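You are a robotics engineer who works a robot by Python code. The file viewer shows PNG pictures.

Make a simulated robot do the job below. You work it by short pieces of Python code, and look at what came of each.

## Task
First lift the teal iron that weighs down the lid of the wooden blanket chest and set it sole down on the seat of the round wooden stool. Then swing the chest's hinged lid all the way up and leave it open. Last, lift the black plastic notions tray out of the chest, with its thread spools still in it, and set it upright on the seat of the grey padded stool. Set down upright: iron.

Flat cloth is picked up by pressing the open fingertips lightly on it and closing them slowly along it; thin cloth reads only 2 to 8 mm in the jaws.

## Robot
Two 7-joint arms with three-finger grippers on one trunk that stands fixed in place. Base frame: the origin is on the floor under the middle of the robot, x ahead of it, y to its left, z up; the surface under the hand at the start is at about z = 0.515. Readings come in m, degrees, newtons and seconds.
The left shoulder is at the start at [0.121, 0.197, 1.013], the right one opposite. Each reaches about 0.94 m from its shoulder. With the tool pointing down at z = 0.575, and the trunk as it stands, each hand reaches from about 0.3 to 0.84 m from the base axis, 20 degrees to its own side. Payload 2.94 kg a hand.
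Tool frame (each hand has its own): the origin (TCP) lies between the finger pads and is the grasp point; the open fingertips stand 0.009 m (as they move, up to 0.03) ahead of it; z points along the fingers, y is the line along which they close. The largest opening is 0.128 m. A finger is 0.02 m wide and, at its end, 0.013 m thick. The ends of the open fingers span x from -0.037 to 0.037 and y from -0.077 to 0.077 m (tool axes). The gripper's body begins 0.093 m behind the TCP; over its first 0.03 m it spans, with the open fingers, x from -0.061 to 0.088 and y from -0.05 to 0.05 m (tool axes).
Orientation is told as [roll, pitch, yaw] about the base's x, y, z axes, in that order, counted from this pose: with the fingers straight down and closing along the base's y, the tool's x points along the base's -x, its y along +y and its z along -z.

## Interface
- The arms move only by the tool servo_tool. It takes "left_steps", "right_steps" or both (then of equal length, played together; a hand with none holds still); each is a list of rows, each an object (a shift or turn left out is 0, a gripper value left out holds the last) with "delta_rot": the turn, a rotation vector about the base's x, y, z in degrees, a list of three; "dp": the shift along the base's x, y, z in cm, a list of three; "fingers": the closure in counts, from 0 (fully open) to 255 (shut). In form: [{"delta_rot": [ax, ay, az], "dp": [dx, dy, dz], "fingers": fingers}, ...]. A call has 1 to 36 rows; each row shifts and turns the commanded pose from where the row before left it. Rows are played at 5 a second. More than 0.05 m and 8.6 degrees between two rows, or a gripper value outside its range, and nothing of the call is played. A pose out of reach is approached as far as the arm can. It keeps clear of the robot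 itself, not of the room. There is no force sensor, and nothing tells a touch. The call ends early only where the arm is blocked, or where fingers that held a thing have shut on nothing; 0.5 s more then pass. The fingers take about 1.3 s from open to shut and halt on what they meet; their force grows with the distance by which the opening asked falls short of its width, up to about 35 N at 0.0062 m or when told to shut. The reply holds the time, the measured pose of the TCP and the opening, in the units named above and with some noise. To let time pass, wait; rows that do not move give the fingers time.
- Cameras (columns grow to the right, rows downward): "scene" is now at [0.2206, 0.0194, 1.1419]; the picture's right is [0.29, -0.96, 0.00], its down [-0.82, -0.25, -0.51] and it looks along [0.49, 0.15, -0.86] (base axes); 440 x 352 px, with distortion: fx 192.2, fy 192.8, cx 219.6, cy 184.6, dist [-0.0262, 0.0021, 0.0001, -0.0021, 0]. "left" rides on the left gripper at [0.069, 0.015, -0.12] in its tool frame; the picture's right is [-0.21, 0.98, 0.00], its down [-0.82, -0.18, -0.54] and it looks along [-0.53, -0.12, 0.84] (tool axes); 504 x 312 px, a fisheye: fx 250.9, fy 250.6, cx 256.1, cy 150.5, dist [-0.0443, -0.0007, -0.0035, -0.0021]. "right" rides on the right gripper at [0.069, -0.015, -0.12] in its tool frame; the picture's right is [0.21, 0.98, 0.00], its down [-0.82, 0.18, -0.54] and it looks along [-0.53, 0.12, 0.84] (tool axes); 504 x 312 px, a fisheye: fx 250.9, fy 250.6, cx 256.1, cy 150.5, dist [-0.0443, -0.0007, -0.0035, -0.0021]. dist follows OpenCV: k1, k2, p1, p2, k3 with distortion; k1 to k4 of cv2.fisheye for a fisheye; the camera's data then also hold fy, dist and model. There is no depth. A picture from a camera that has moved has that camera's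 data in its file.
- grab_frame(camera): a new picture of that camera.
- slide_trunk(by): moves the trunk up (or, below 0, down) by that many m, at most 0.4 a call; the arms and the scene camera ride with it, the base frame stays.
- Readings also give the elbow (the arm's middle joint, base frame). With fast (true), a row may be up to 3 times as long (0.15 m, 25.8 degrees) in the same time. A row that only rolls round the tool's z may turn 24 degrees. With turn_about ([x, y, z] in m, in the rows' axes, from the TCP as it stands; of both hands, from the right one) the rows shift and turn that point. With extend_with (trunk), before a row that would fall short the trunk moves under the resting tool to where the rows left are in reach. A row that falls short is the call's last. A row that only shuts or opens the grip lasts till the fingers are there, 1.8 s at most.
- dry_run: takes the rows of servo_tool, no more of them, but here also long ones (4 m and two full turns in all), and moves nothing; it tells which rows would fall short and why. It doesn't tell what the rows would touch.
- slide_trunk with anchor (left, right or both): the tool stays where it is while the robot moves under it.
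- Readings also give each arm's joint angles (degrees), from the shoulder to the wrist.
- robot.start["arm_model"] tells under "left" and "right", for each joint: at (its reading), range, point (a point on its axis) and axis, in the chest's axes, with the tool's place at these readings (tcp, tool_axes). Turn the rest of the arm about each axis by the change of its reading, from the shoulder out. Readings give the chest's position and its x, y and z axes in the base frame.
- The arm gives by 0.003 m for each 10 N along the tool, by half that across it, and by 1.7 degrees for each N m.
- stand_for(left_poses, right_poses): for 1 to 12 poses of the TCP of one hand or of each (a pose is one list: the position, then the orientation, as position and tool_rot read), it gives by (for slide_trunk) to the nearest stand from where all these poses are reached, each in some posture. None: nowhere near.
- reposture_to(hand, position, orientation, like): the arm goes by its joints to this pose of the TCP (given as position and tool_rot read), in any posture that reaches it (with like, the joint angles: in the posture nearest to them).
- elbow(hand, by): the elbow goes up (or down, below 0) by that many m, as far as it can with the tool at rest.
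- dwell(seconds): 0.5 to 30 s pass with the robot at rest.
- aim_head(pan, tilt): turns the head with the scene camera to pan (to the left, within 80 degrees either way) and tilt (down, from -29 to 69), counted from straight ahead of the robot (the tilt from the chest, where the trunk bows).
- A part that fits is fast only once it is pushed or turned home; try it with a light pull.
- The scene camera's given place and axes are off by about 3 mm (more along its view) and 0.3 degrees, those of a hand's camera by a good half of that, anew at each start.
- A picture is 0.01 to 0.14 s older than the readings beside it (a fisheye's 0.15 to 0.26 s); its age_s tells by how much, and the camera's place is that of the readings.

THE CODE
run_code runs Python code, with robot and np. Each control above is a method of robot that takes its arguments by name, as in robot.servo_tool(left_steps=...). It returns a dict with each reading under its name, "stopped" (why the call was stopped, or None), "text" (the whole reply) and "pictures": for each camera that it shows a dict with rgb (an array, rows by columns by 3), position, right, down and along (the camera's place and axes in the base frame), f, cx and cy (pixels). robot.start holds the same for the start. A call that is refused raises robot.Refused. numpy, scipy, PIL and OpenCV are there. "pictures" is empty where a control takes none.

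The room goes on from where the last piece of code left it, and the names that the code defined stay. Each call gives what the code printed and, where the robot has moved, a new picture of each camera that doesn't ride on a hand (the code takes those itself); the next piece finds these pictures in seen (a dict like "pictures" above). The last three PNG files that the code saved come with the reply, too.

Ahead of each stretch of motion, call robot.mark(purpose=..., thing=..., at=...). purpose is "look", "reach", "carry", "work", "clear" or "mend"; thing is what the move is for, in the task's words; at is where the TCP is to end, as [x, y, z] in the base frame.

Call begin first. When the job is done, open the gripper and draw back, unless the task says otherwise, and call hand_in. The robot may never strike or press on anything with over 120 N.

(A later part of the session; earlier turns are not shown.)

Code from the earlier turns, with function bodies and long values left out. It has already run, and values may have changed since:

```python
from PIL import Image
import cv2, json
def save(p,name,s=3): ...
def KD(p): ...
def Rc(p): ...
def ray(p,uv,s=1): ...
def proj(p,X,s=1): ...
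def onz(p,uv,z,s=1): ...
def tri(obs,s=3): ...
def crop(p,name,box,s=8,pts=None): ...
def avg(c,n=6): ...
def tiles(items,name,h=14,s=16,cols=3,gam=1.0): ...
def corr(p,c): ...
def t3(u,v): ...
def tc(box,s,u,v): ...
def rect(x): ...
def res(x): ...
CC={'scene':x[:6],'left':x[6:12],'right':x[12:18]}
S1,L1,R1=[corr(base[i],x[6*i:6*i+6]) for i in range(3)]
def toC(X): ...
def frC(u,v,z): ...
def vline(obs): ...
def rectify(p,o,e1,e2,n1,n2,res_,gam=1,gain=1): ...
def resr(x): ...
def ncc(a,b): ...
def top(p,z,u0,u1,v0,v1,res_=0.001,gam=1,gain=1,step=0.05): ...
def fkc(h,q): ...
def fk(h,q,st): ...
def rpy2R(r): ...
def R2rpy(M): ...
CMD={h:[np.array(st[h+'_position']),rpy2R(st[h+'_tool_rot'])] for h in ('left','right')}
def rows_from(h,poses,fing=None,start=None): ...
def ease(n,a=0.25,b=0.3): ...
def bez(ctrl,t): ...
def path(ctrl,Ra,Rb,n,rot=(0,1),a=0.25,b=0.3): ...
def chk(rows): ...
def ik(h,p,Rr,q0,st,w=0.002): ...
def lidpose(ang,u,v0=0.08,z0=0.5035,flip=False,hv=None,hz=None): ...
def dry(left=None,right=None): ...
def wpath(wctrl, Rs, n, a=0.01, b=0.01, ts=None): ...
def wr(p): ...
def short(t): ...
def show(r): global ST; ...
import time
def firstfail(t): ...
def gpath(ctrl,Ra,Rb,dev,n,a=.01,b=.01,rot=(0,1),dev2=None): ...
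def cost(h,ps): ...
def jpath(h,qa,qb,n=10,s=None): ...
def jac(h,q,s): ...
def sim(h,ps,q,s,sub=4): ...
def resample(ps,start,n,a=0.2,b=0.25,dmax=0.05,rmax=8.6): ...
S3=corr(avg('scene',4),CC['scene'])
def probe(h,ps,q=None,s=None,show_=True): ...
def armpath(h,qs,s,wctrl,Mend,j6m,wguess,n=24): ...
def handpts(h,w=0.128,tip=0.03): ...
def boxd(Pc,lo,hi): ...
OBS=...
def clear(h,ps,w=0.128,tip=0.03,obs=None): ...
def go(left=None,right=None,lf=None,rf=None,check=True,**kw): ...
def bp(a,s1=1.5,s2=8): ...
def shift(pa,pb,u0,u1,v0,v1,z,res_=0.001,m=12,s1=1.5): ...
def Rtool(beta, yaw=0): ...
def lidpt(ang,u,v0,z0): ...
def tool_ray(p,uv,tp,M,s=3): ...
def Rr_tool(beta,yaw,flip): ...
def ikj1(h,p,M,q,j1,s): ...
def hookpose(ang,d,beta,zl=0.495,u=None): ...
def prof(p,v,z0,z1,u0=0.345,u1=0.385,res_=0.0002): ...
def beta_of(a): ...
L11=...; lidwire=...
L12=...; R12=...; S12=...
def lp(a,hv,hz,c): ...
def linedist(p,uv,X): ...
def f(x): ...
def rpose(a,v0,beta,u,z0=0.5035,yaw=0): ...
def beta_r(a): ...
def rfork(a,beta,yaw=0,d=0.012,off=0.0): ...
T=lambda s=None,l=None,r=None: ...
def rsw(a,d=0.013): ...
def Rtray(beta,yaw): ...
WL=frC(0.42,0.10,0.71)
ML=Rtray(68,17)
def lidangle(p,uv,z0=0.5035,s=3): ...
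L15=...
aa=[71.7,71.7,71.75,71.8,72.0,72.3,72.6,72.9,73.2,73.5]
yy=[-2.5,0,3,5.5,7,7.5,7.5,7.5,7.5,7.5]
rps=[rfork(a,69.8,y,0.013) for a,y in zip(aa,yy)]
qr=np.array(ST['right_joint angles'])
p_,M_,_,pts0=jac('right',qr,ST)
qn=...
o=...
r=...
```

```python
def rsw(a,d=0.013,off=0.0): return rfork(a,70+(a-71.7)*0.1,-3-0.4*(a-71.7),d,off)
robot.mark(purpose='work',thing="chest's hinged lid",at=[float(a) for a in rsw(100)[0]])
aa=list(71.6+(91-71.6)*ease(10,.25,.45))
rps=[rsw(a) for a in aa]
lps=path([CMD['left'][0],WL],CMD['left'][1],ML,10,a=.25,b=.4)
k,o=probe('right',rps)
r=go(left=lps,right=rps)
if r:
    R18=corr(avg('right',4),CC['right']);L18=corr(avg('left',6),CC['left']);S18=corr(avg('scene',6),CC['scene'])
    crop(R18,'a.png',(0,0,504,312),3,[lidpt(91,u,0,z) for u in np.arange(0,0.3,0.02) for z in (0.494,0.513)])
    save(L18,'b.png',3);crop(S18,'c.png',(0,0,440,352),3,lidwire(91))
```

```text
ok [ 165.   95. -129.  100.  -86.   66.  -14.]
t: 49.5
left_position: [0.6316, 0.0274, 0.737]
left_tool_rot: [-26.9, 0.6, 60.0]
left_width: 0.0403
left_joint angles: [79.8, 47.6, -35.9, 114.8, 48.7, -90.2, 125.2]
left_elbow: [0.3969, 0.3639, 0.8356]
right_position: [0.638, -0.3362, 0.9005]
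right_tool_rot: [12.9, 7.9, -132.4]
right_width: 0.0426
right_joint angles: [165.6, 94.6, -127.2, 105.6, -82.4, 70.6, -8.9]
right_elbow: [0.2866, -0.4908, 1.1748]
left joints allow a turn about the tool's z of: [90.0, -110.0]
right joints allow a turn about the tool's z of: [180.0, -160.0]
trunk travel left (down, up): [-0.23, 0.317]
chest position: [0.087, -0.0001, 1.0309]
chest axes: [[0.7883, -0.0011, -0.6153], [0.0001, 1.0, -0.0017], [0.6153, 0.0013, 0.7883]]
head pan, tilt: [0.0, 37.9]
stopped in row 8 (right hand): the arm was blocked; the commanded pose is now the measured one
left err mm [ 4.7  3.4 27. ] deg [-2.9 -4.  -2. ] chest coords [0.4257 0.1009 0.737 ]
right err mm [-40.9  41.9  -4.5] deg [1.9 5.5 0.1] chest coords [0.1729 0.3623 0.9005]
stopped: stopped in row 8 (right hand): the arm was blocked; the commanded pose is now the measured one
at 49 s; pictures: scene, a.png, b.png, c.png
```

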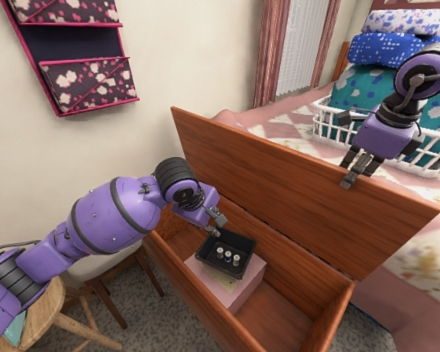

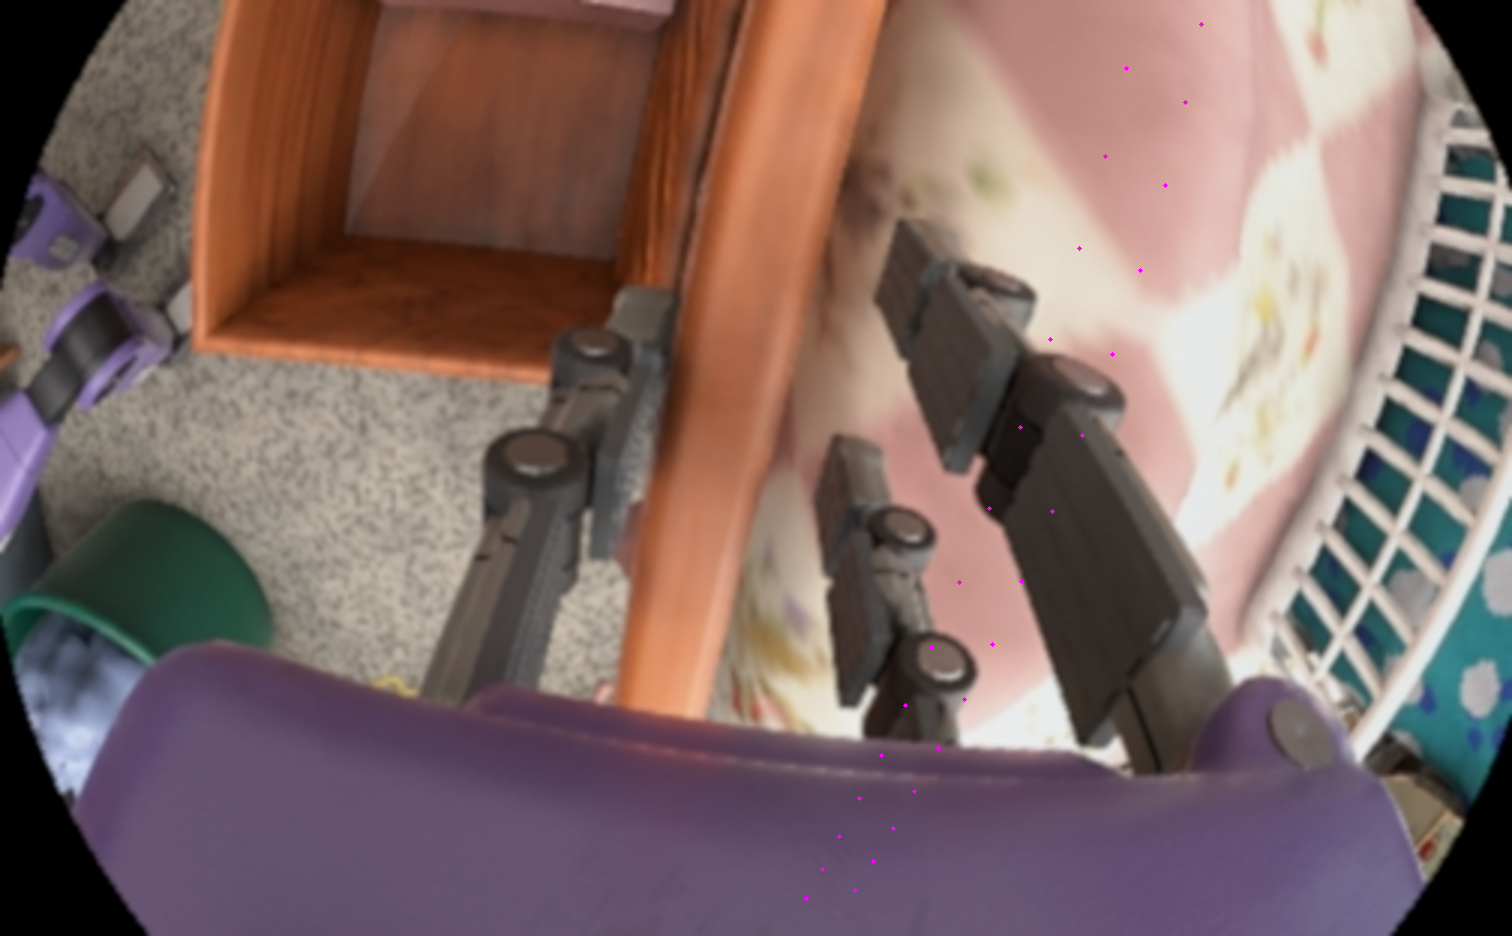

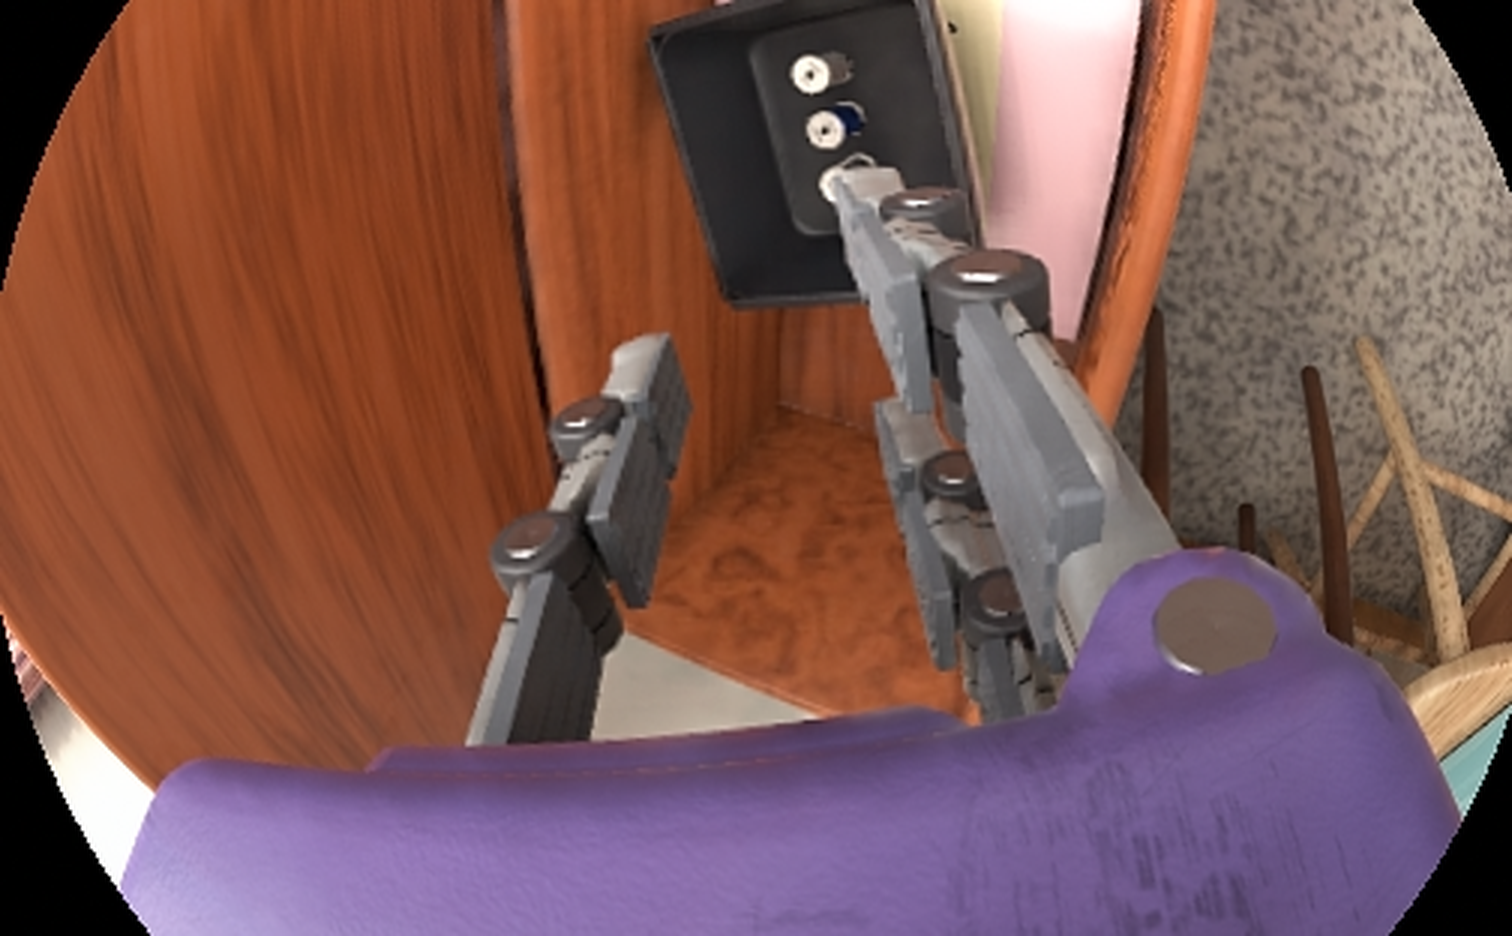

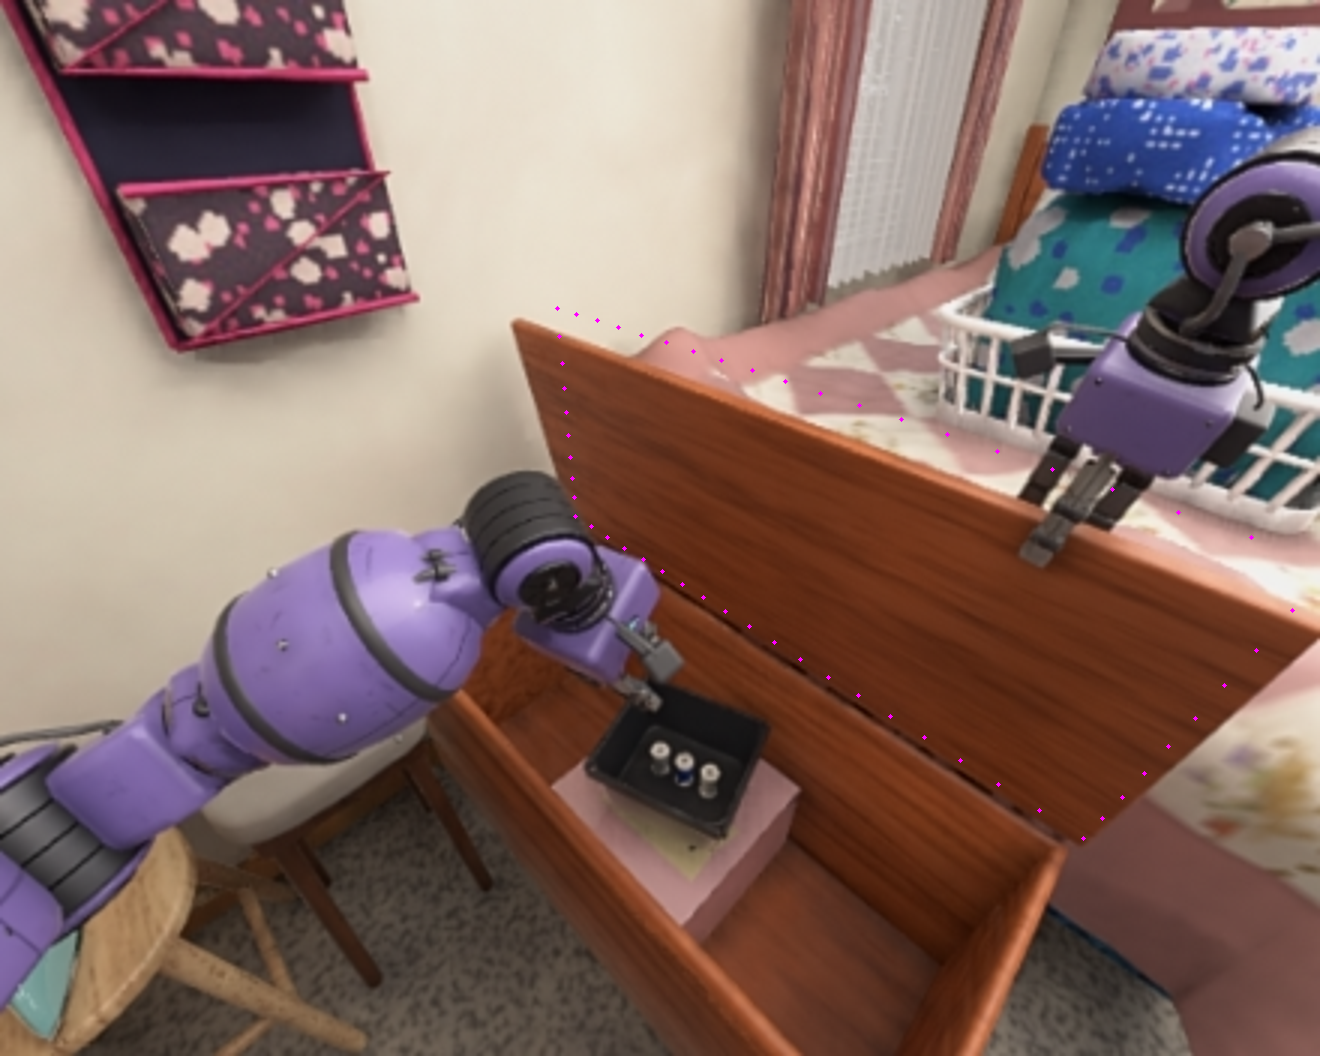

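```python
print(aa);print([toC(p[0]).round(3) for p in lps[4:8]],[toC(p[0]).round(3) for p in rps[4:8]],R2rpy(rps[5][1]))
for a in (79,80,81,82): print(a,proj(S18,lidpt(a,0.954,0,0.494),3),proj(S18,lidpt(a,0.954,0,0.513),3))
S19=corr(avg('scene',6),CC['scene']);R19=corr(avg('right',6),CC['right'])
rr=robot.grab_frame(camera='right');print(rr['text'])
crop(S19,'a.png',(150,85,270,190),10,lidwire(81))
crop(R19,'b.png',(0,0,504,312),3,[lidpt(81,u,0,z) for u in np.arange(0,0.3,0.02) for z in (0.494,0.513)])
# has the chest moved?
for nm,box in {'near rear corner':(335,285,365,320),'front wall':(170,270,230,330),'tray':(215,245,265,290),'stool leg':(100,300,140,340)}.items():
    a=S12['rgb'][box[1]:box[3],box[0]:box[2]].astype(np.float32).mean(2);b=S19['rgb'][box[1]:box[3],box[0]:box[2]].astype(np.float32).mean(2)
    print(nm,cv2.phaseCorrelate(a,b,cv2.createHanningWindow(a.shape[::-1],cv2.CV_32F)))
print('bed hump',toC(tri([(S1,(747,250)),(R1,(808,640)),(L1,(679,715))])[0]),toC(tri([(S3,(582,450)),(R1,(811,690))])[0]))
```

```text
[np.float64(72.18906882591092), np.float64(73.95627530364372), np.float64(76.90161943319838), np.float64(79.84696356275303), np.float64(82.79230769230769), np.float64(85.73765182186234), np.float64(88.02847503373819), np.float64(89.66477732793523), np.float64(90.64655870445344), np.float64(91.0)]
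[array([0.425, 0.104, 0.754]), array([0.423, 0.103, 0.74 ]), array([0.422, 0.102, 0.727]), array([0.421, 0.101, 0.717])] [array([0.173, 0.364, 0.903]), array([0.173, 0.384, 0.905]), array([0.173, 0.4  , 0.905]), array([0.172, 0.412, 0.905])] [  18.7936    8.1621 -132.1855]
79 [[503.5552 325.6683]] [[513.3518 320.7477]]
80 [[507.2725 323.8381]] [[517.0646 319.1589]]
81 [[510.9881 322.0991]] [[520.7698 317.6614]]
82 [[514.6996 320.4515]] [[524.4653 316.2552]]
taken
near rear corner ((-0.13781581393968168, 0.10134719311925622), 0.9690016234362567)
front wall ((0.1362357929959508, 0.2872938293926879), 0.8363655685053931)
tray ((0.07908085837433276, 0.5547064246765316), 0.9970624205271403)
stool leg ((0.08158008277046847, 0.05109491651242237), 0.9604471343755722)
bed hump [0.982  0.4732 0.4785] [0.8508 0.3955 0.6895]
at 49 s; pictures: a.png, b.png
```

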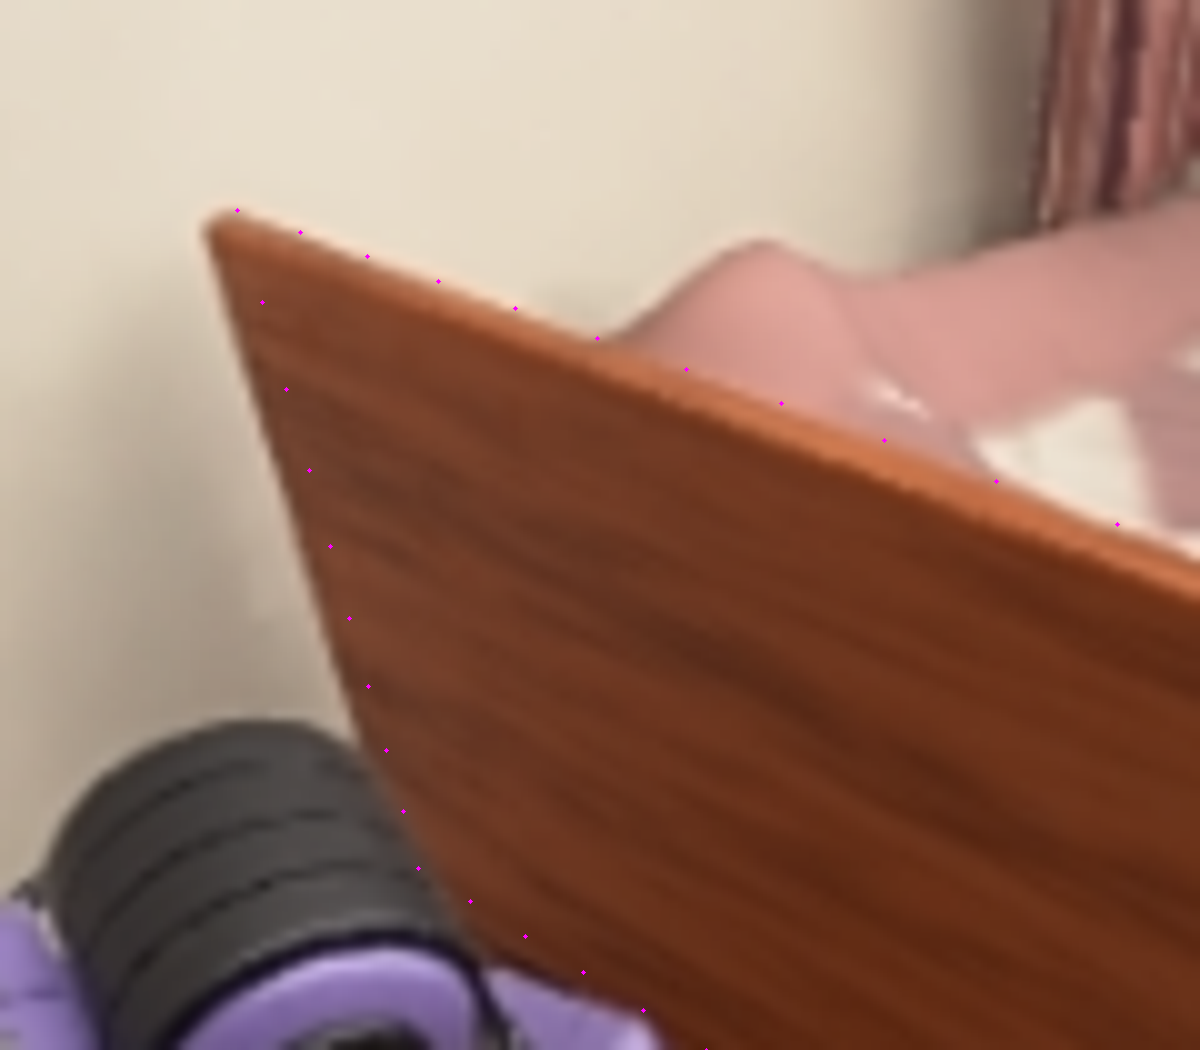

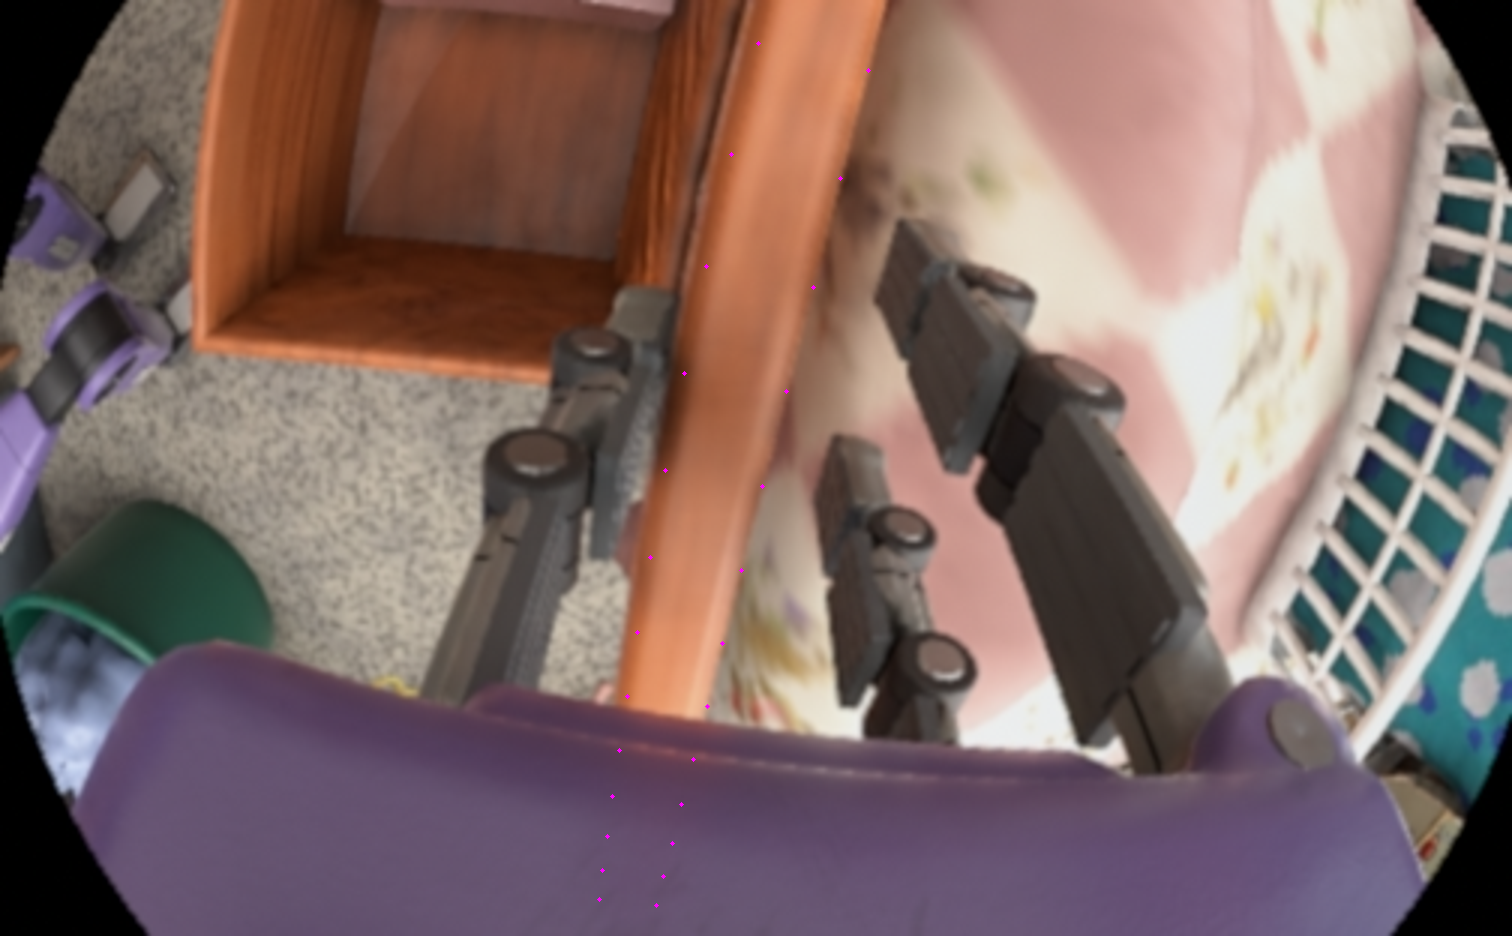

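```python
tgt=rfork(80.6,76,-7.5,0.011)
print(toC(tgt[0]),toC(CMD['right'][0]))
robot.mark(purpose='clear',thing="chest's hinged lid",at=[float(a) for a in tgt[0]])
rps=path([CMD['right'][0],tgt[0]],CMD['right'][1],tgt[1],3,a=.2,b=.4)+[tgt]
r=go(right=rps,rf=[175,165,150,150])
if r:
    time.sleep(1.5)
    R20=corr(avg('right',4),CC['right']);S20=corr(avg('scene',6),CC['scene'])
    crop(R20,'a.png',(0,0,504,312),3,[lidpt(81,u,0,z) for u in np.arange(0,0.3,0.02) for z in (0.494,0.513)])
    crop(S20,'b.png',(150,85,270,190),10,lidwire(81))
```

```text
[0.173  0.3497 0.9037] [0.1729 0.3623 0.9005]
t: 50.4
left_position: [0.6323, 0.0265, 0.7351]
left_tool_rot: [-26.8, 0.6, 60.0]
left_width: 0.0403
left_joint angles: [79.7, 47.7, -35.9, 114.8, 48.7, -90.1, 125.1]
left_elbow: [0.3969, 0.3639, 0.8356]
right_position: [0.6328, -0.3327, 0.9038]
right_tool_rot: [15.8, 7.5, -132.7]
right_width: 0.0532
right_joint angles: [163.1, 95.8, -122.7, 109.4, -87.2, 72.7, -4.3]
right_elbow: [0.286, -0.4946, 1.169]
right joints allow a turn about the tool's z of: [170.0, -100.0]
trunk travel left (down, up): [-0.23, 0.317]
chest position: [0.0882, -0.0001, 1.0303]
chest axes: [[0.7875, 0.0, -0.6163], [0.0, 1.0, 0.0], [0.6163, 0.0, 0.7875]]
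head pan, tilt: [0.0, 37.9]
right err mm [ 3.7 -5.5  0.1] deg [-1.  -1.4  0.2] chest coords [0.1717 0.3562 0.9038]
stopped: None
at 50 s; pictures: scene, a.png, b.png
```

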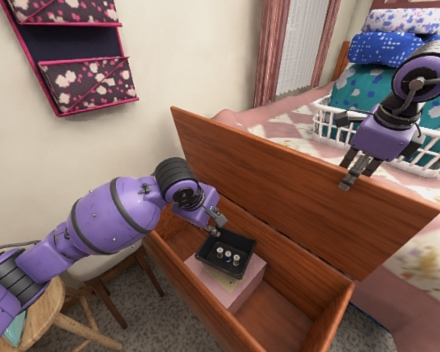

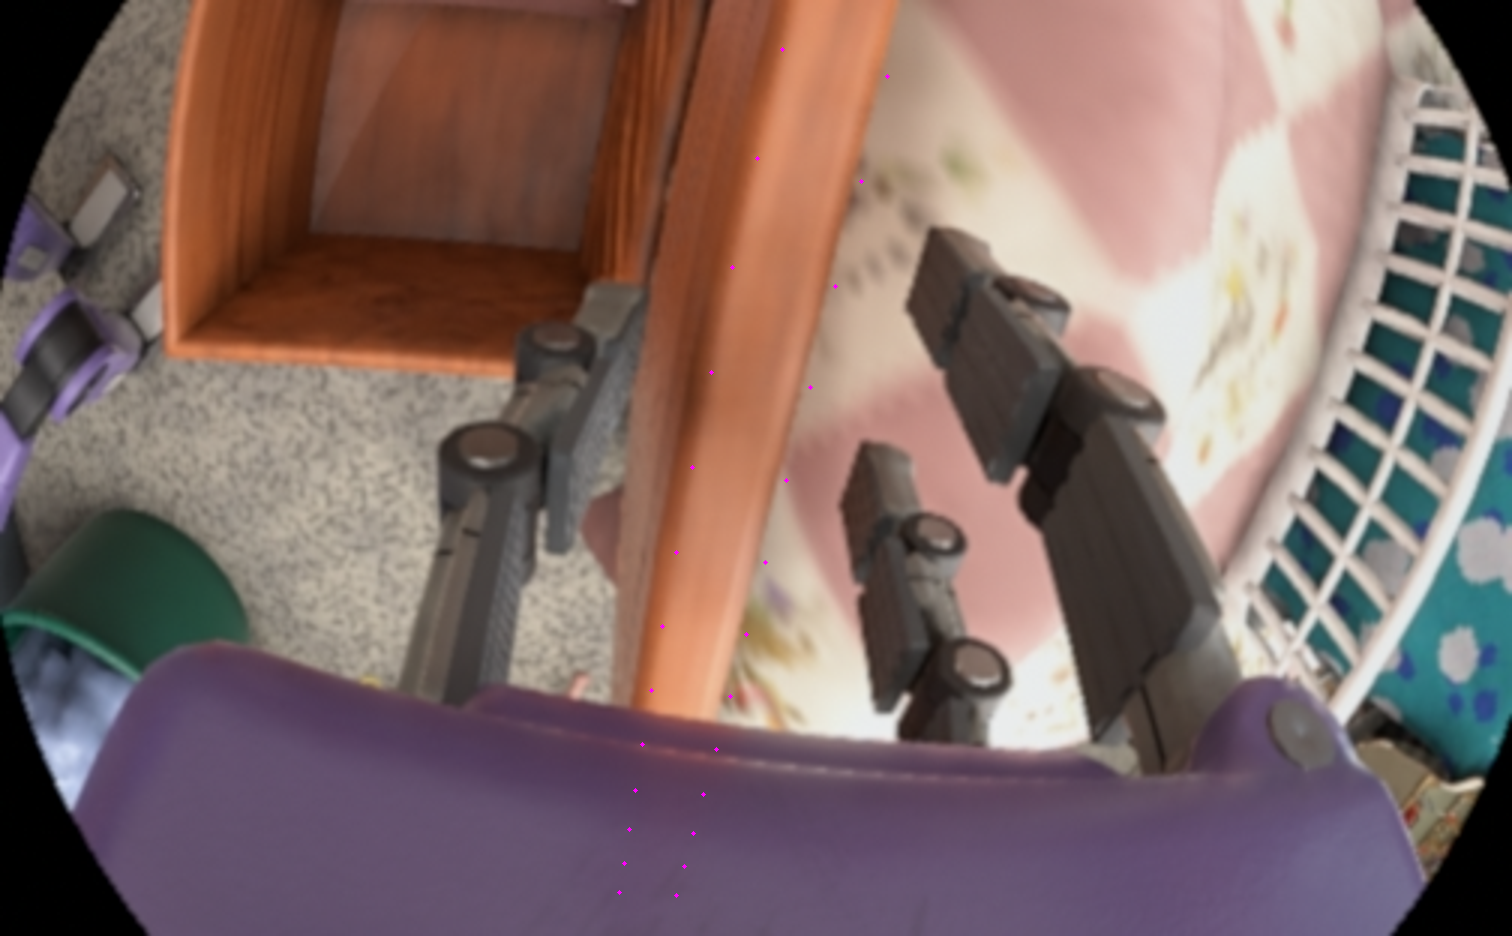

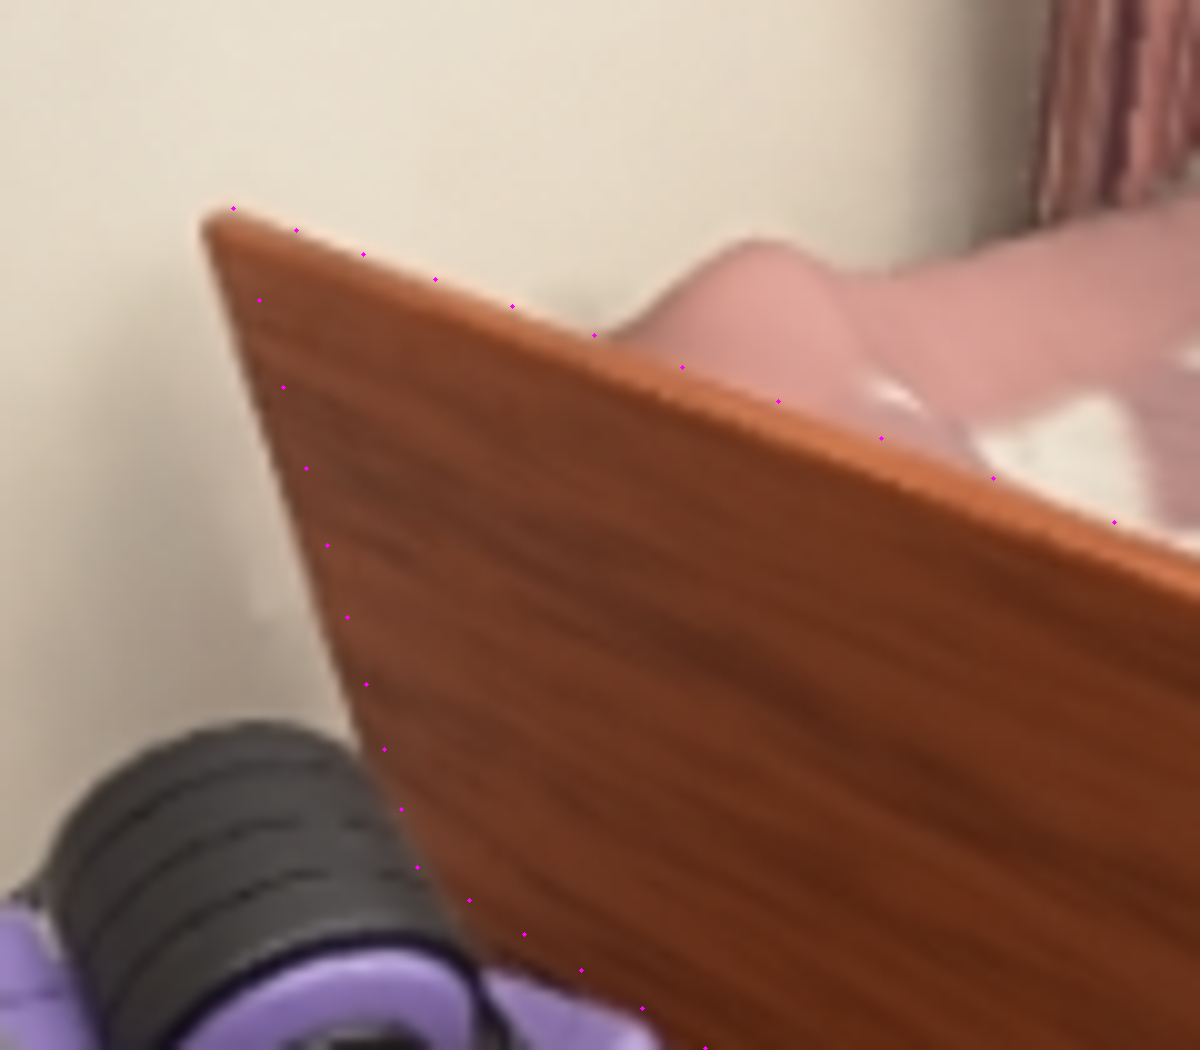

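```python
for h in ('left','right'): CMD[h]=[np.array(ST[h+'_position']),rpy2R(ST[h+'_tool_rot'])]
L20=corr(avg('left',6),CC['left'])
def bright(p,g=0.5,k=1.3):
    q=dict(p);q['rgb']=(255*np.clip(k*p['rgb']/255.,0,1)**g).astype(np.uint8);return q
crop(bright(L15),'a.png',(275,0,435,120),8);crop(bright(L20),'b.png',(205,0,365,120),8);crop(bright(L11,0.45,1.6),'c.png',(300,0,410,145),8)
```

```text
at 50 s; pictures: a.png, b.png, c.png
```

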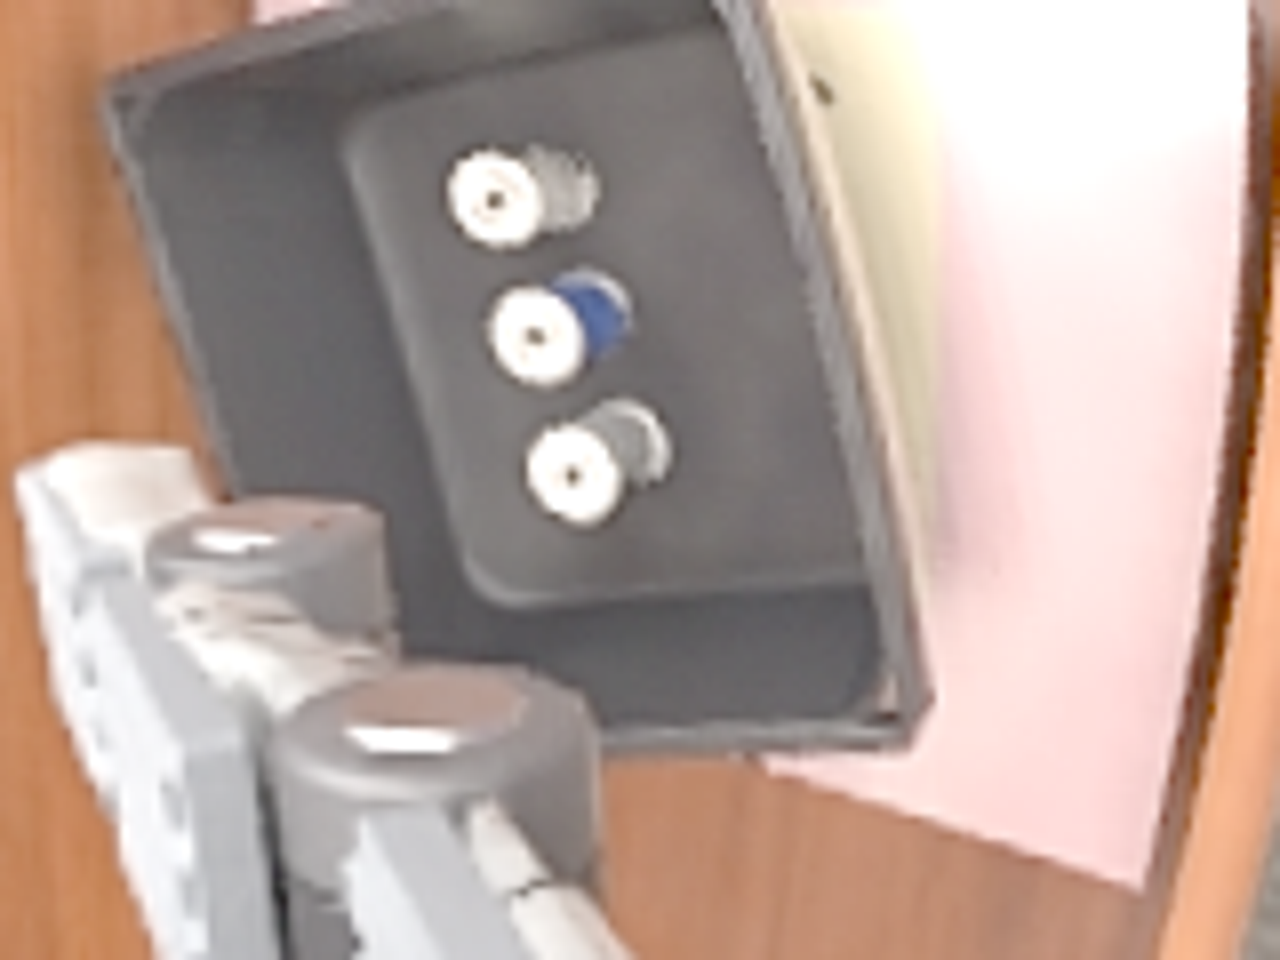

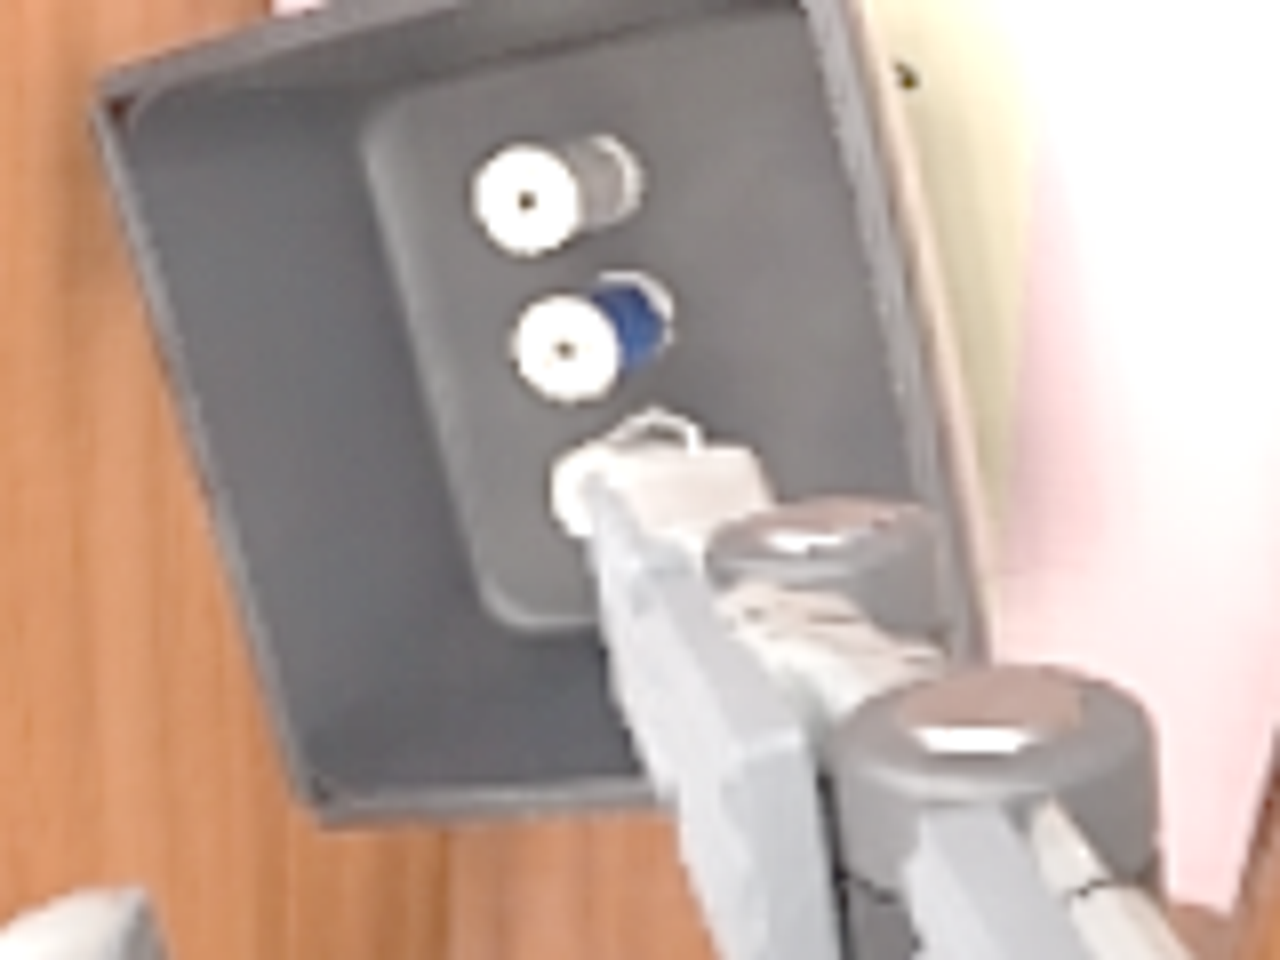

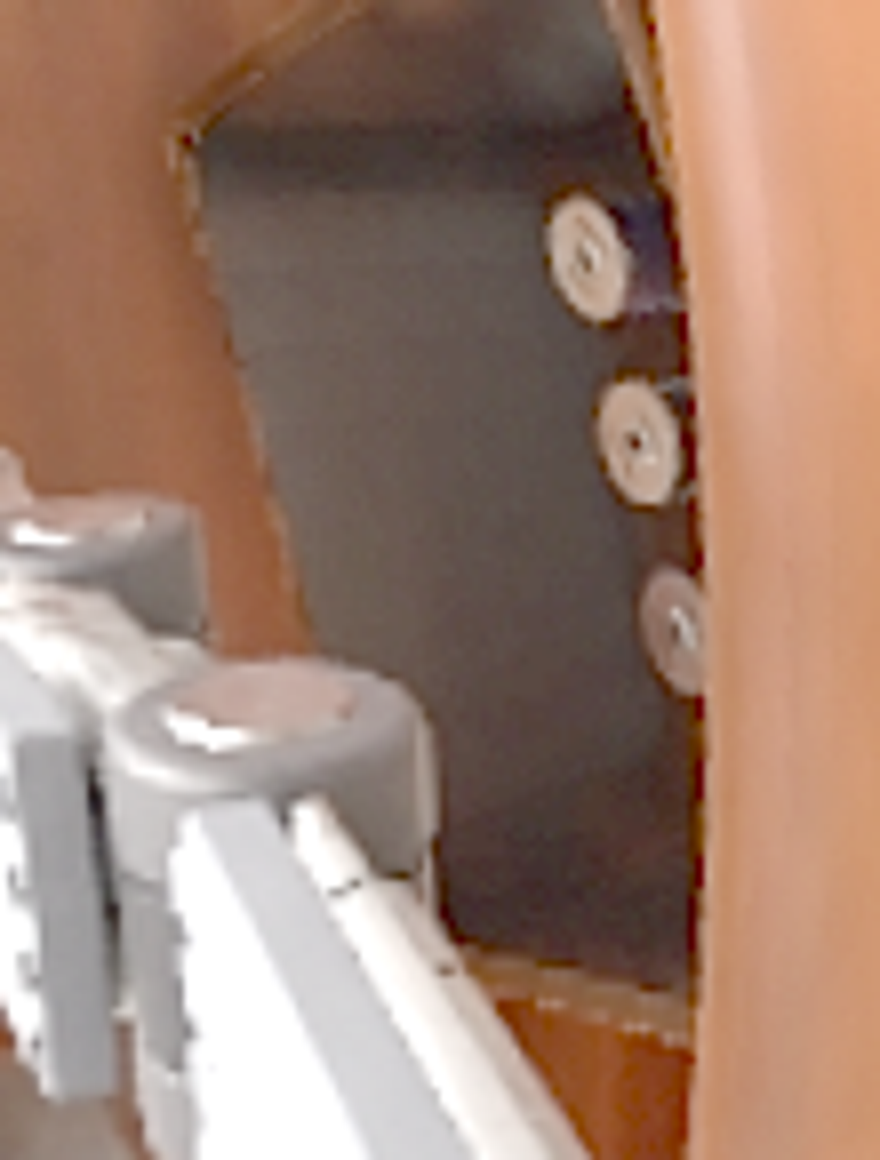

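```python
VW={'s':(S12,(175,210),11),'l12':(L12,(370,0),9),'r':(R12,(135,60),9),'l15':(L15,(275,0),8),'l20':(L20,(205,0),8),'l11':(L11,(300,0),8)}
def TT(**kw):
    X,e=tri([(VW[k][0],tc(VW[k][1],VW[k][2],*uv)) for k,uv in kw.items()],1);return toC(X).round(4),(e*1000).round(1)
print('near spool',TT(s=(679,520),l12=(537,265),l20=(526,201),l11=(585,258)))
print('mid spool',TT(s=(585,479),l12=(590,434),r=(383,728),l20=(564,348),l11=(635,441)))
print('far spool',TT(s=(495,441),l12=(636,604),r=(479,762),l11=(676,630)))
NB=TT(s=(880,352),l12=(120,132),l20=(117,104),l11=(186,141));FB=TT(s=(455,186),l12=(373,912),l20=(320,795));FF=TT(s=(243,512),l12=(992,912),r=(750,622));
print('NB',NB,'FB',FB,'FF',FF)
print('pink corner',TT(r=(912,522),l20=(1228,918)),'dot',TT(s=(613,797),l20=(906,75)))
print('floor NB',TT(s=(800,480),l12=(350,170),l20=(365,112)),'floor FB',TT(s=(468,350),l12=(528,755),l20=(497,620),r=(497,885)))
Image.fromarray(np.vstack([np.hstack([top(bright(p),z,0.28,0.68,0.02,0.42,0.001) for p in (S12,L12,L20,R12)]) for z in (0.36,0.375)])).save('a.png')
```

```text
near spool (array([0.4372, 0.2723, 0.325 ]), array([3.1, 1.6, 0.8, 1.2]))
mid spool (array([0.4786, 0.2578, 0.3254]), array([3. , 3. , 4.2, 1.5, 1.9]))
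far spool (array([0.5208, 0.2433, 0.3263]), array([3.3, 3.6, 3.7, 2.3]))
NB (array([0.4087, 0.3695, 0.3787]), array([3.5, 2.4, 0.9, 1.1])) FB (array([0.6177, 0.3124, 0.3615]), array([3. , 0.7, 3.3])) FF (array([0.5614, 0.1278, 0.3486]), array([1.3, 4.1, 5.1]))
pink corner (array([0.6104, 0.0471, 0.3   ]), array([2.9, 2.9])) dot (array([0.3922, 0.1835, 0.264 ]), array([1.3, 1.3]))
floor NB (array([0.4214, 0.3426, 0.2886]), array([1. , 1.3, 1.7])) floor FB (array([0.5879, 0.293 , 0.277 ]), array([3.2, 2.9, 3.6, 3.8]))
at 50 s; pictures: a.png
```

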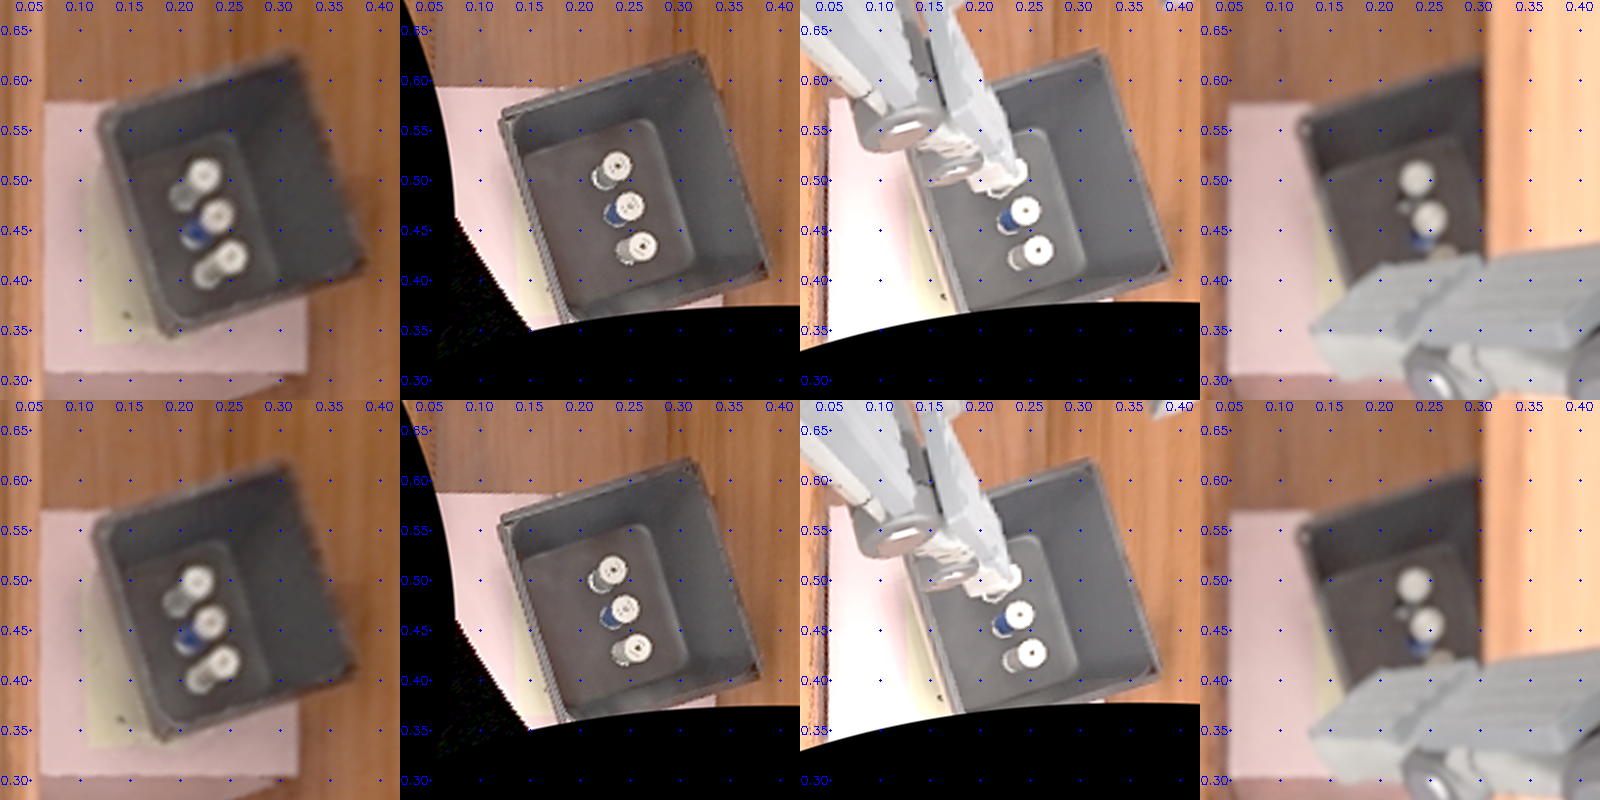

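```python
TY=17.0;MT=Rtray(76,TY)
rimF=frC(0.456,0.153,0.375)
GT=rimF+0.015*MT[:,2];PT=GT-0.08*MT[:,2]
OBS2={'front':([0.01,0.01,0],[0.945,0.034,0.495]),'back':([0.01,0.385,0],[0.945,0.411,0.495]),'lid':([0,0.34,0.7],[0.954,0.41,0.91]),'grey':OBS['grey'],'wall':OBS['wall'],'org':OBS['org']}
aps=path([CMD['left'][0],PT-0.15*MT[:,2],PT],CMD['left'][1],MT,12,a=.25,b=.45)
print(chk(rows_from('left',aps)),clear('left',aps+[(GT,MT)],0.04,obs=OBS2))
k,o=probe('left',aps+[(GT,MT)]);print([x[0].round(0) for x in o[::3]],toC(o[-1][2][3]),toC(o[-1][2][5]))
robot.mark(purpose='reach',thing='black plastic notions tray',at=[float(a) for a in GT])
r=go(left=aps) if not k else None
if r:
    L21=corr(avg('left',6),CC['left']);R21=corr(avg('right',4),CC['right']);S21=corr(avg('scene',6),CC['scene'])
    ex=MT[:,0]
    crop(bright(L21,0.6,1.1),'a.png',(0,0,504,312),3,[rimF+ex*t for t in np.linspace(-0.11,0.11,11)])
    crop(R21,'b.png',(0,0,504,312),3,[lidpt(81,u,0,z) for u in np.arange(0,0.3,0.02) for z in (0.494,0.513)])
```

```text
(np.float64(3.8375192430301936), np.float64(1.6532858498627283)) {'front': (0.018, 13), 'back': (0.167, 13), 'lid': (0.177, 10), 'grey': (0.185, 9), 'wall': (0.465, 13), 'org': (0.395, 2)}
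ok [ 81.  18. -50.  37.  44. -50.  98.]
[array([ 79.,  48., -36., 114.,  48., -90., 125.]), array([ 75.,  45., -41., 105.,  44., -83., 121.]), array([ 74.,  38., -46.,  87.,  41., -73., 116.]), array([ 76.,  31., -49.,  70.,  41., -66., 110.]), array([ 81.,  18., -50.,  37.,  44., -50.,  98.])] [ 0.3664 -0.1835  0.759 ] [0.4392 0.1004 0.5917]
t: 53.2
left_position: [0.6771, 0.0191, 0.4392]
left_tool_rot: [-14.1, -0.1, 62.1]
left_width: 0.0403
left_joint angles: [76.3, 28.4, -48.1, 65.1, 40.1, -64.9, 108.4]
left_elbow: [0.3799, 0.2586, 0.7568]
right_position: [0.633, -0.3329, 0.9035]
right_tool_rot: [15.8, 7.5, -132.7]
right_width: 0.0532
right_joint angles: [161.1, 96.1, -120.3, 109.4, -87.4, 73.3, -4.3]
right_elbow: [0.2862, -0.4949, 1.1645]
left joints allow a turn about the tool's z of: [150.0, -120.0]
trunk travel left (down, up): [-0.23, 0.317]
chest position: [0.0883, -0.0002, 1.0301]
chest axes: [[0.7874, 0.0001, -0.6164], [0.0, 1.0, 0.0001], [0.6164, -0.0001, 0.7874]]
head pan, tilt: [0.0, 37.9]
left err mm [ 1.1 -0.3  1.1] deg [ 0.  -0.1  0.1] chest coords [0.452  0.139  0.4392]
stopped: None
at 53 s; pictures: scene, a.png, b.png
```

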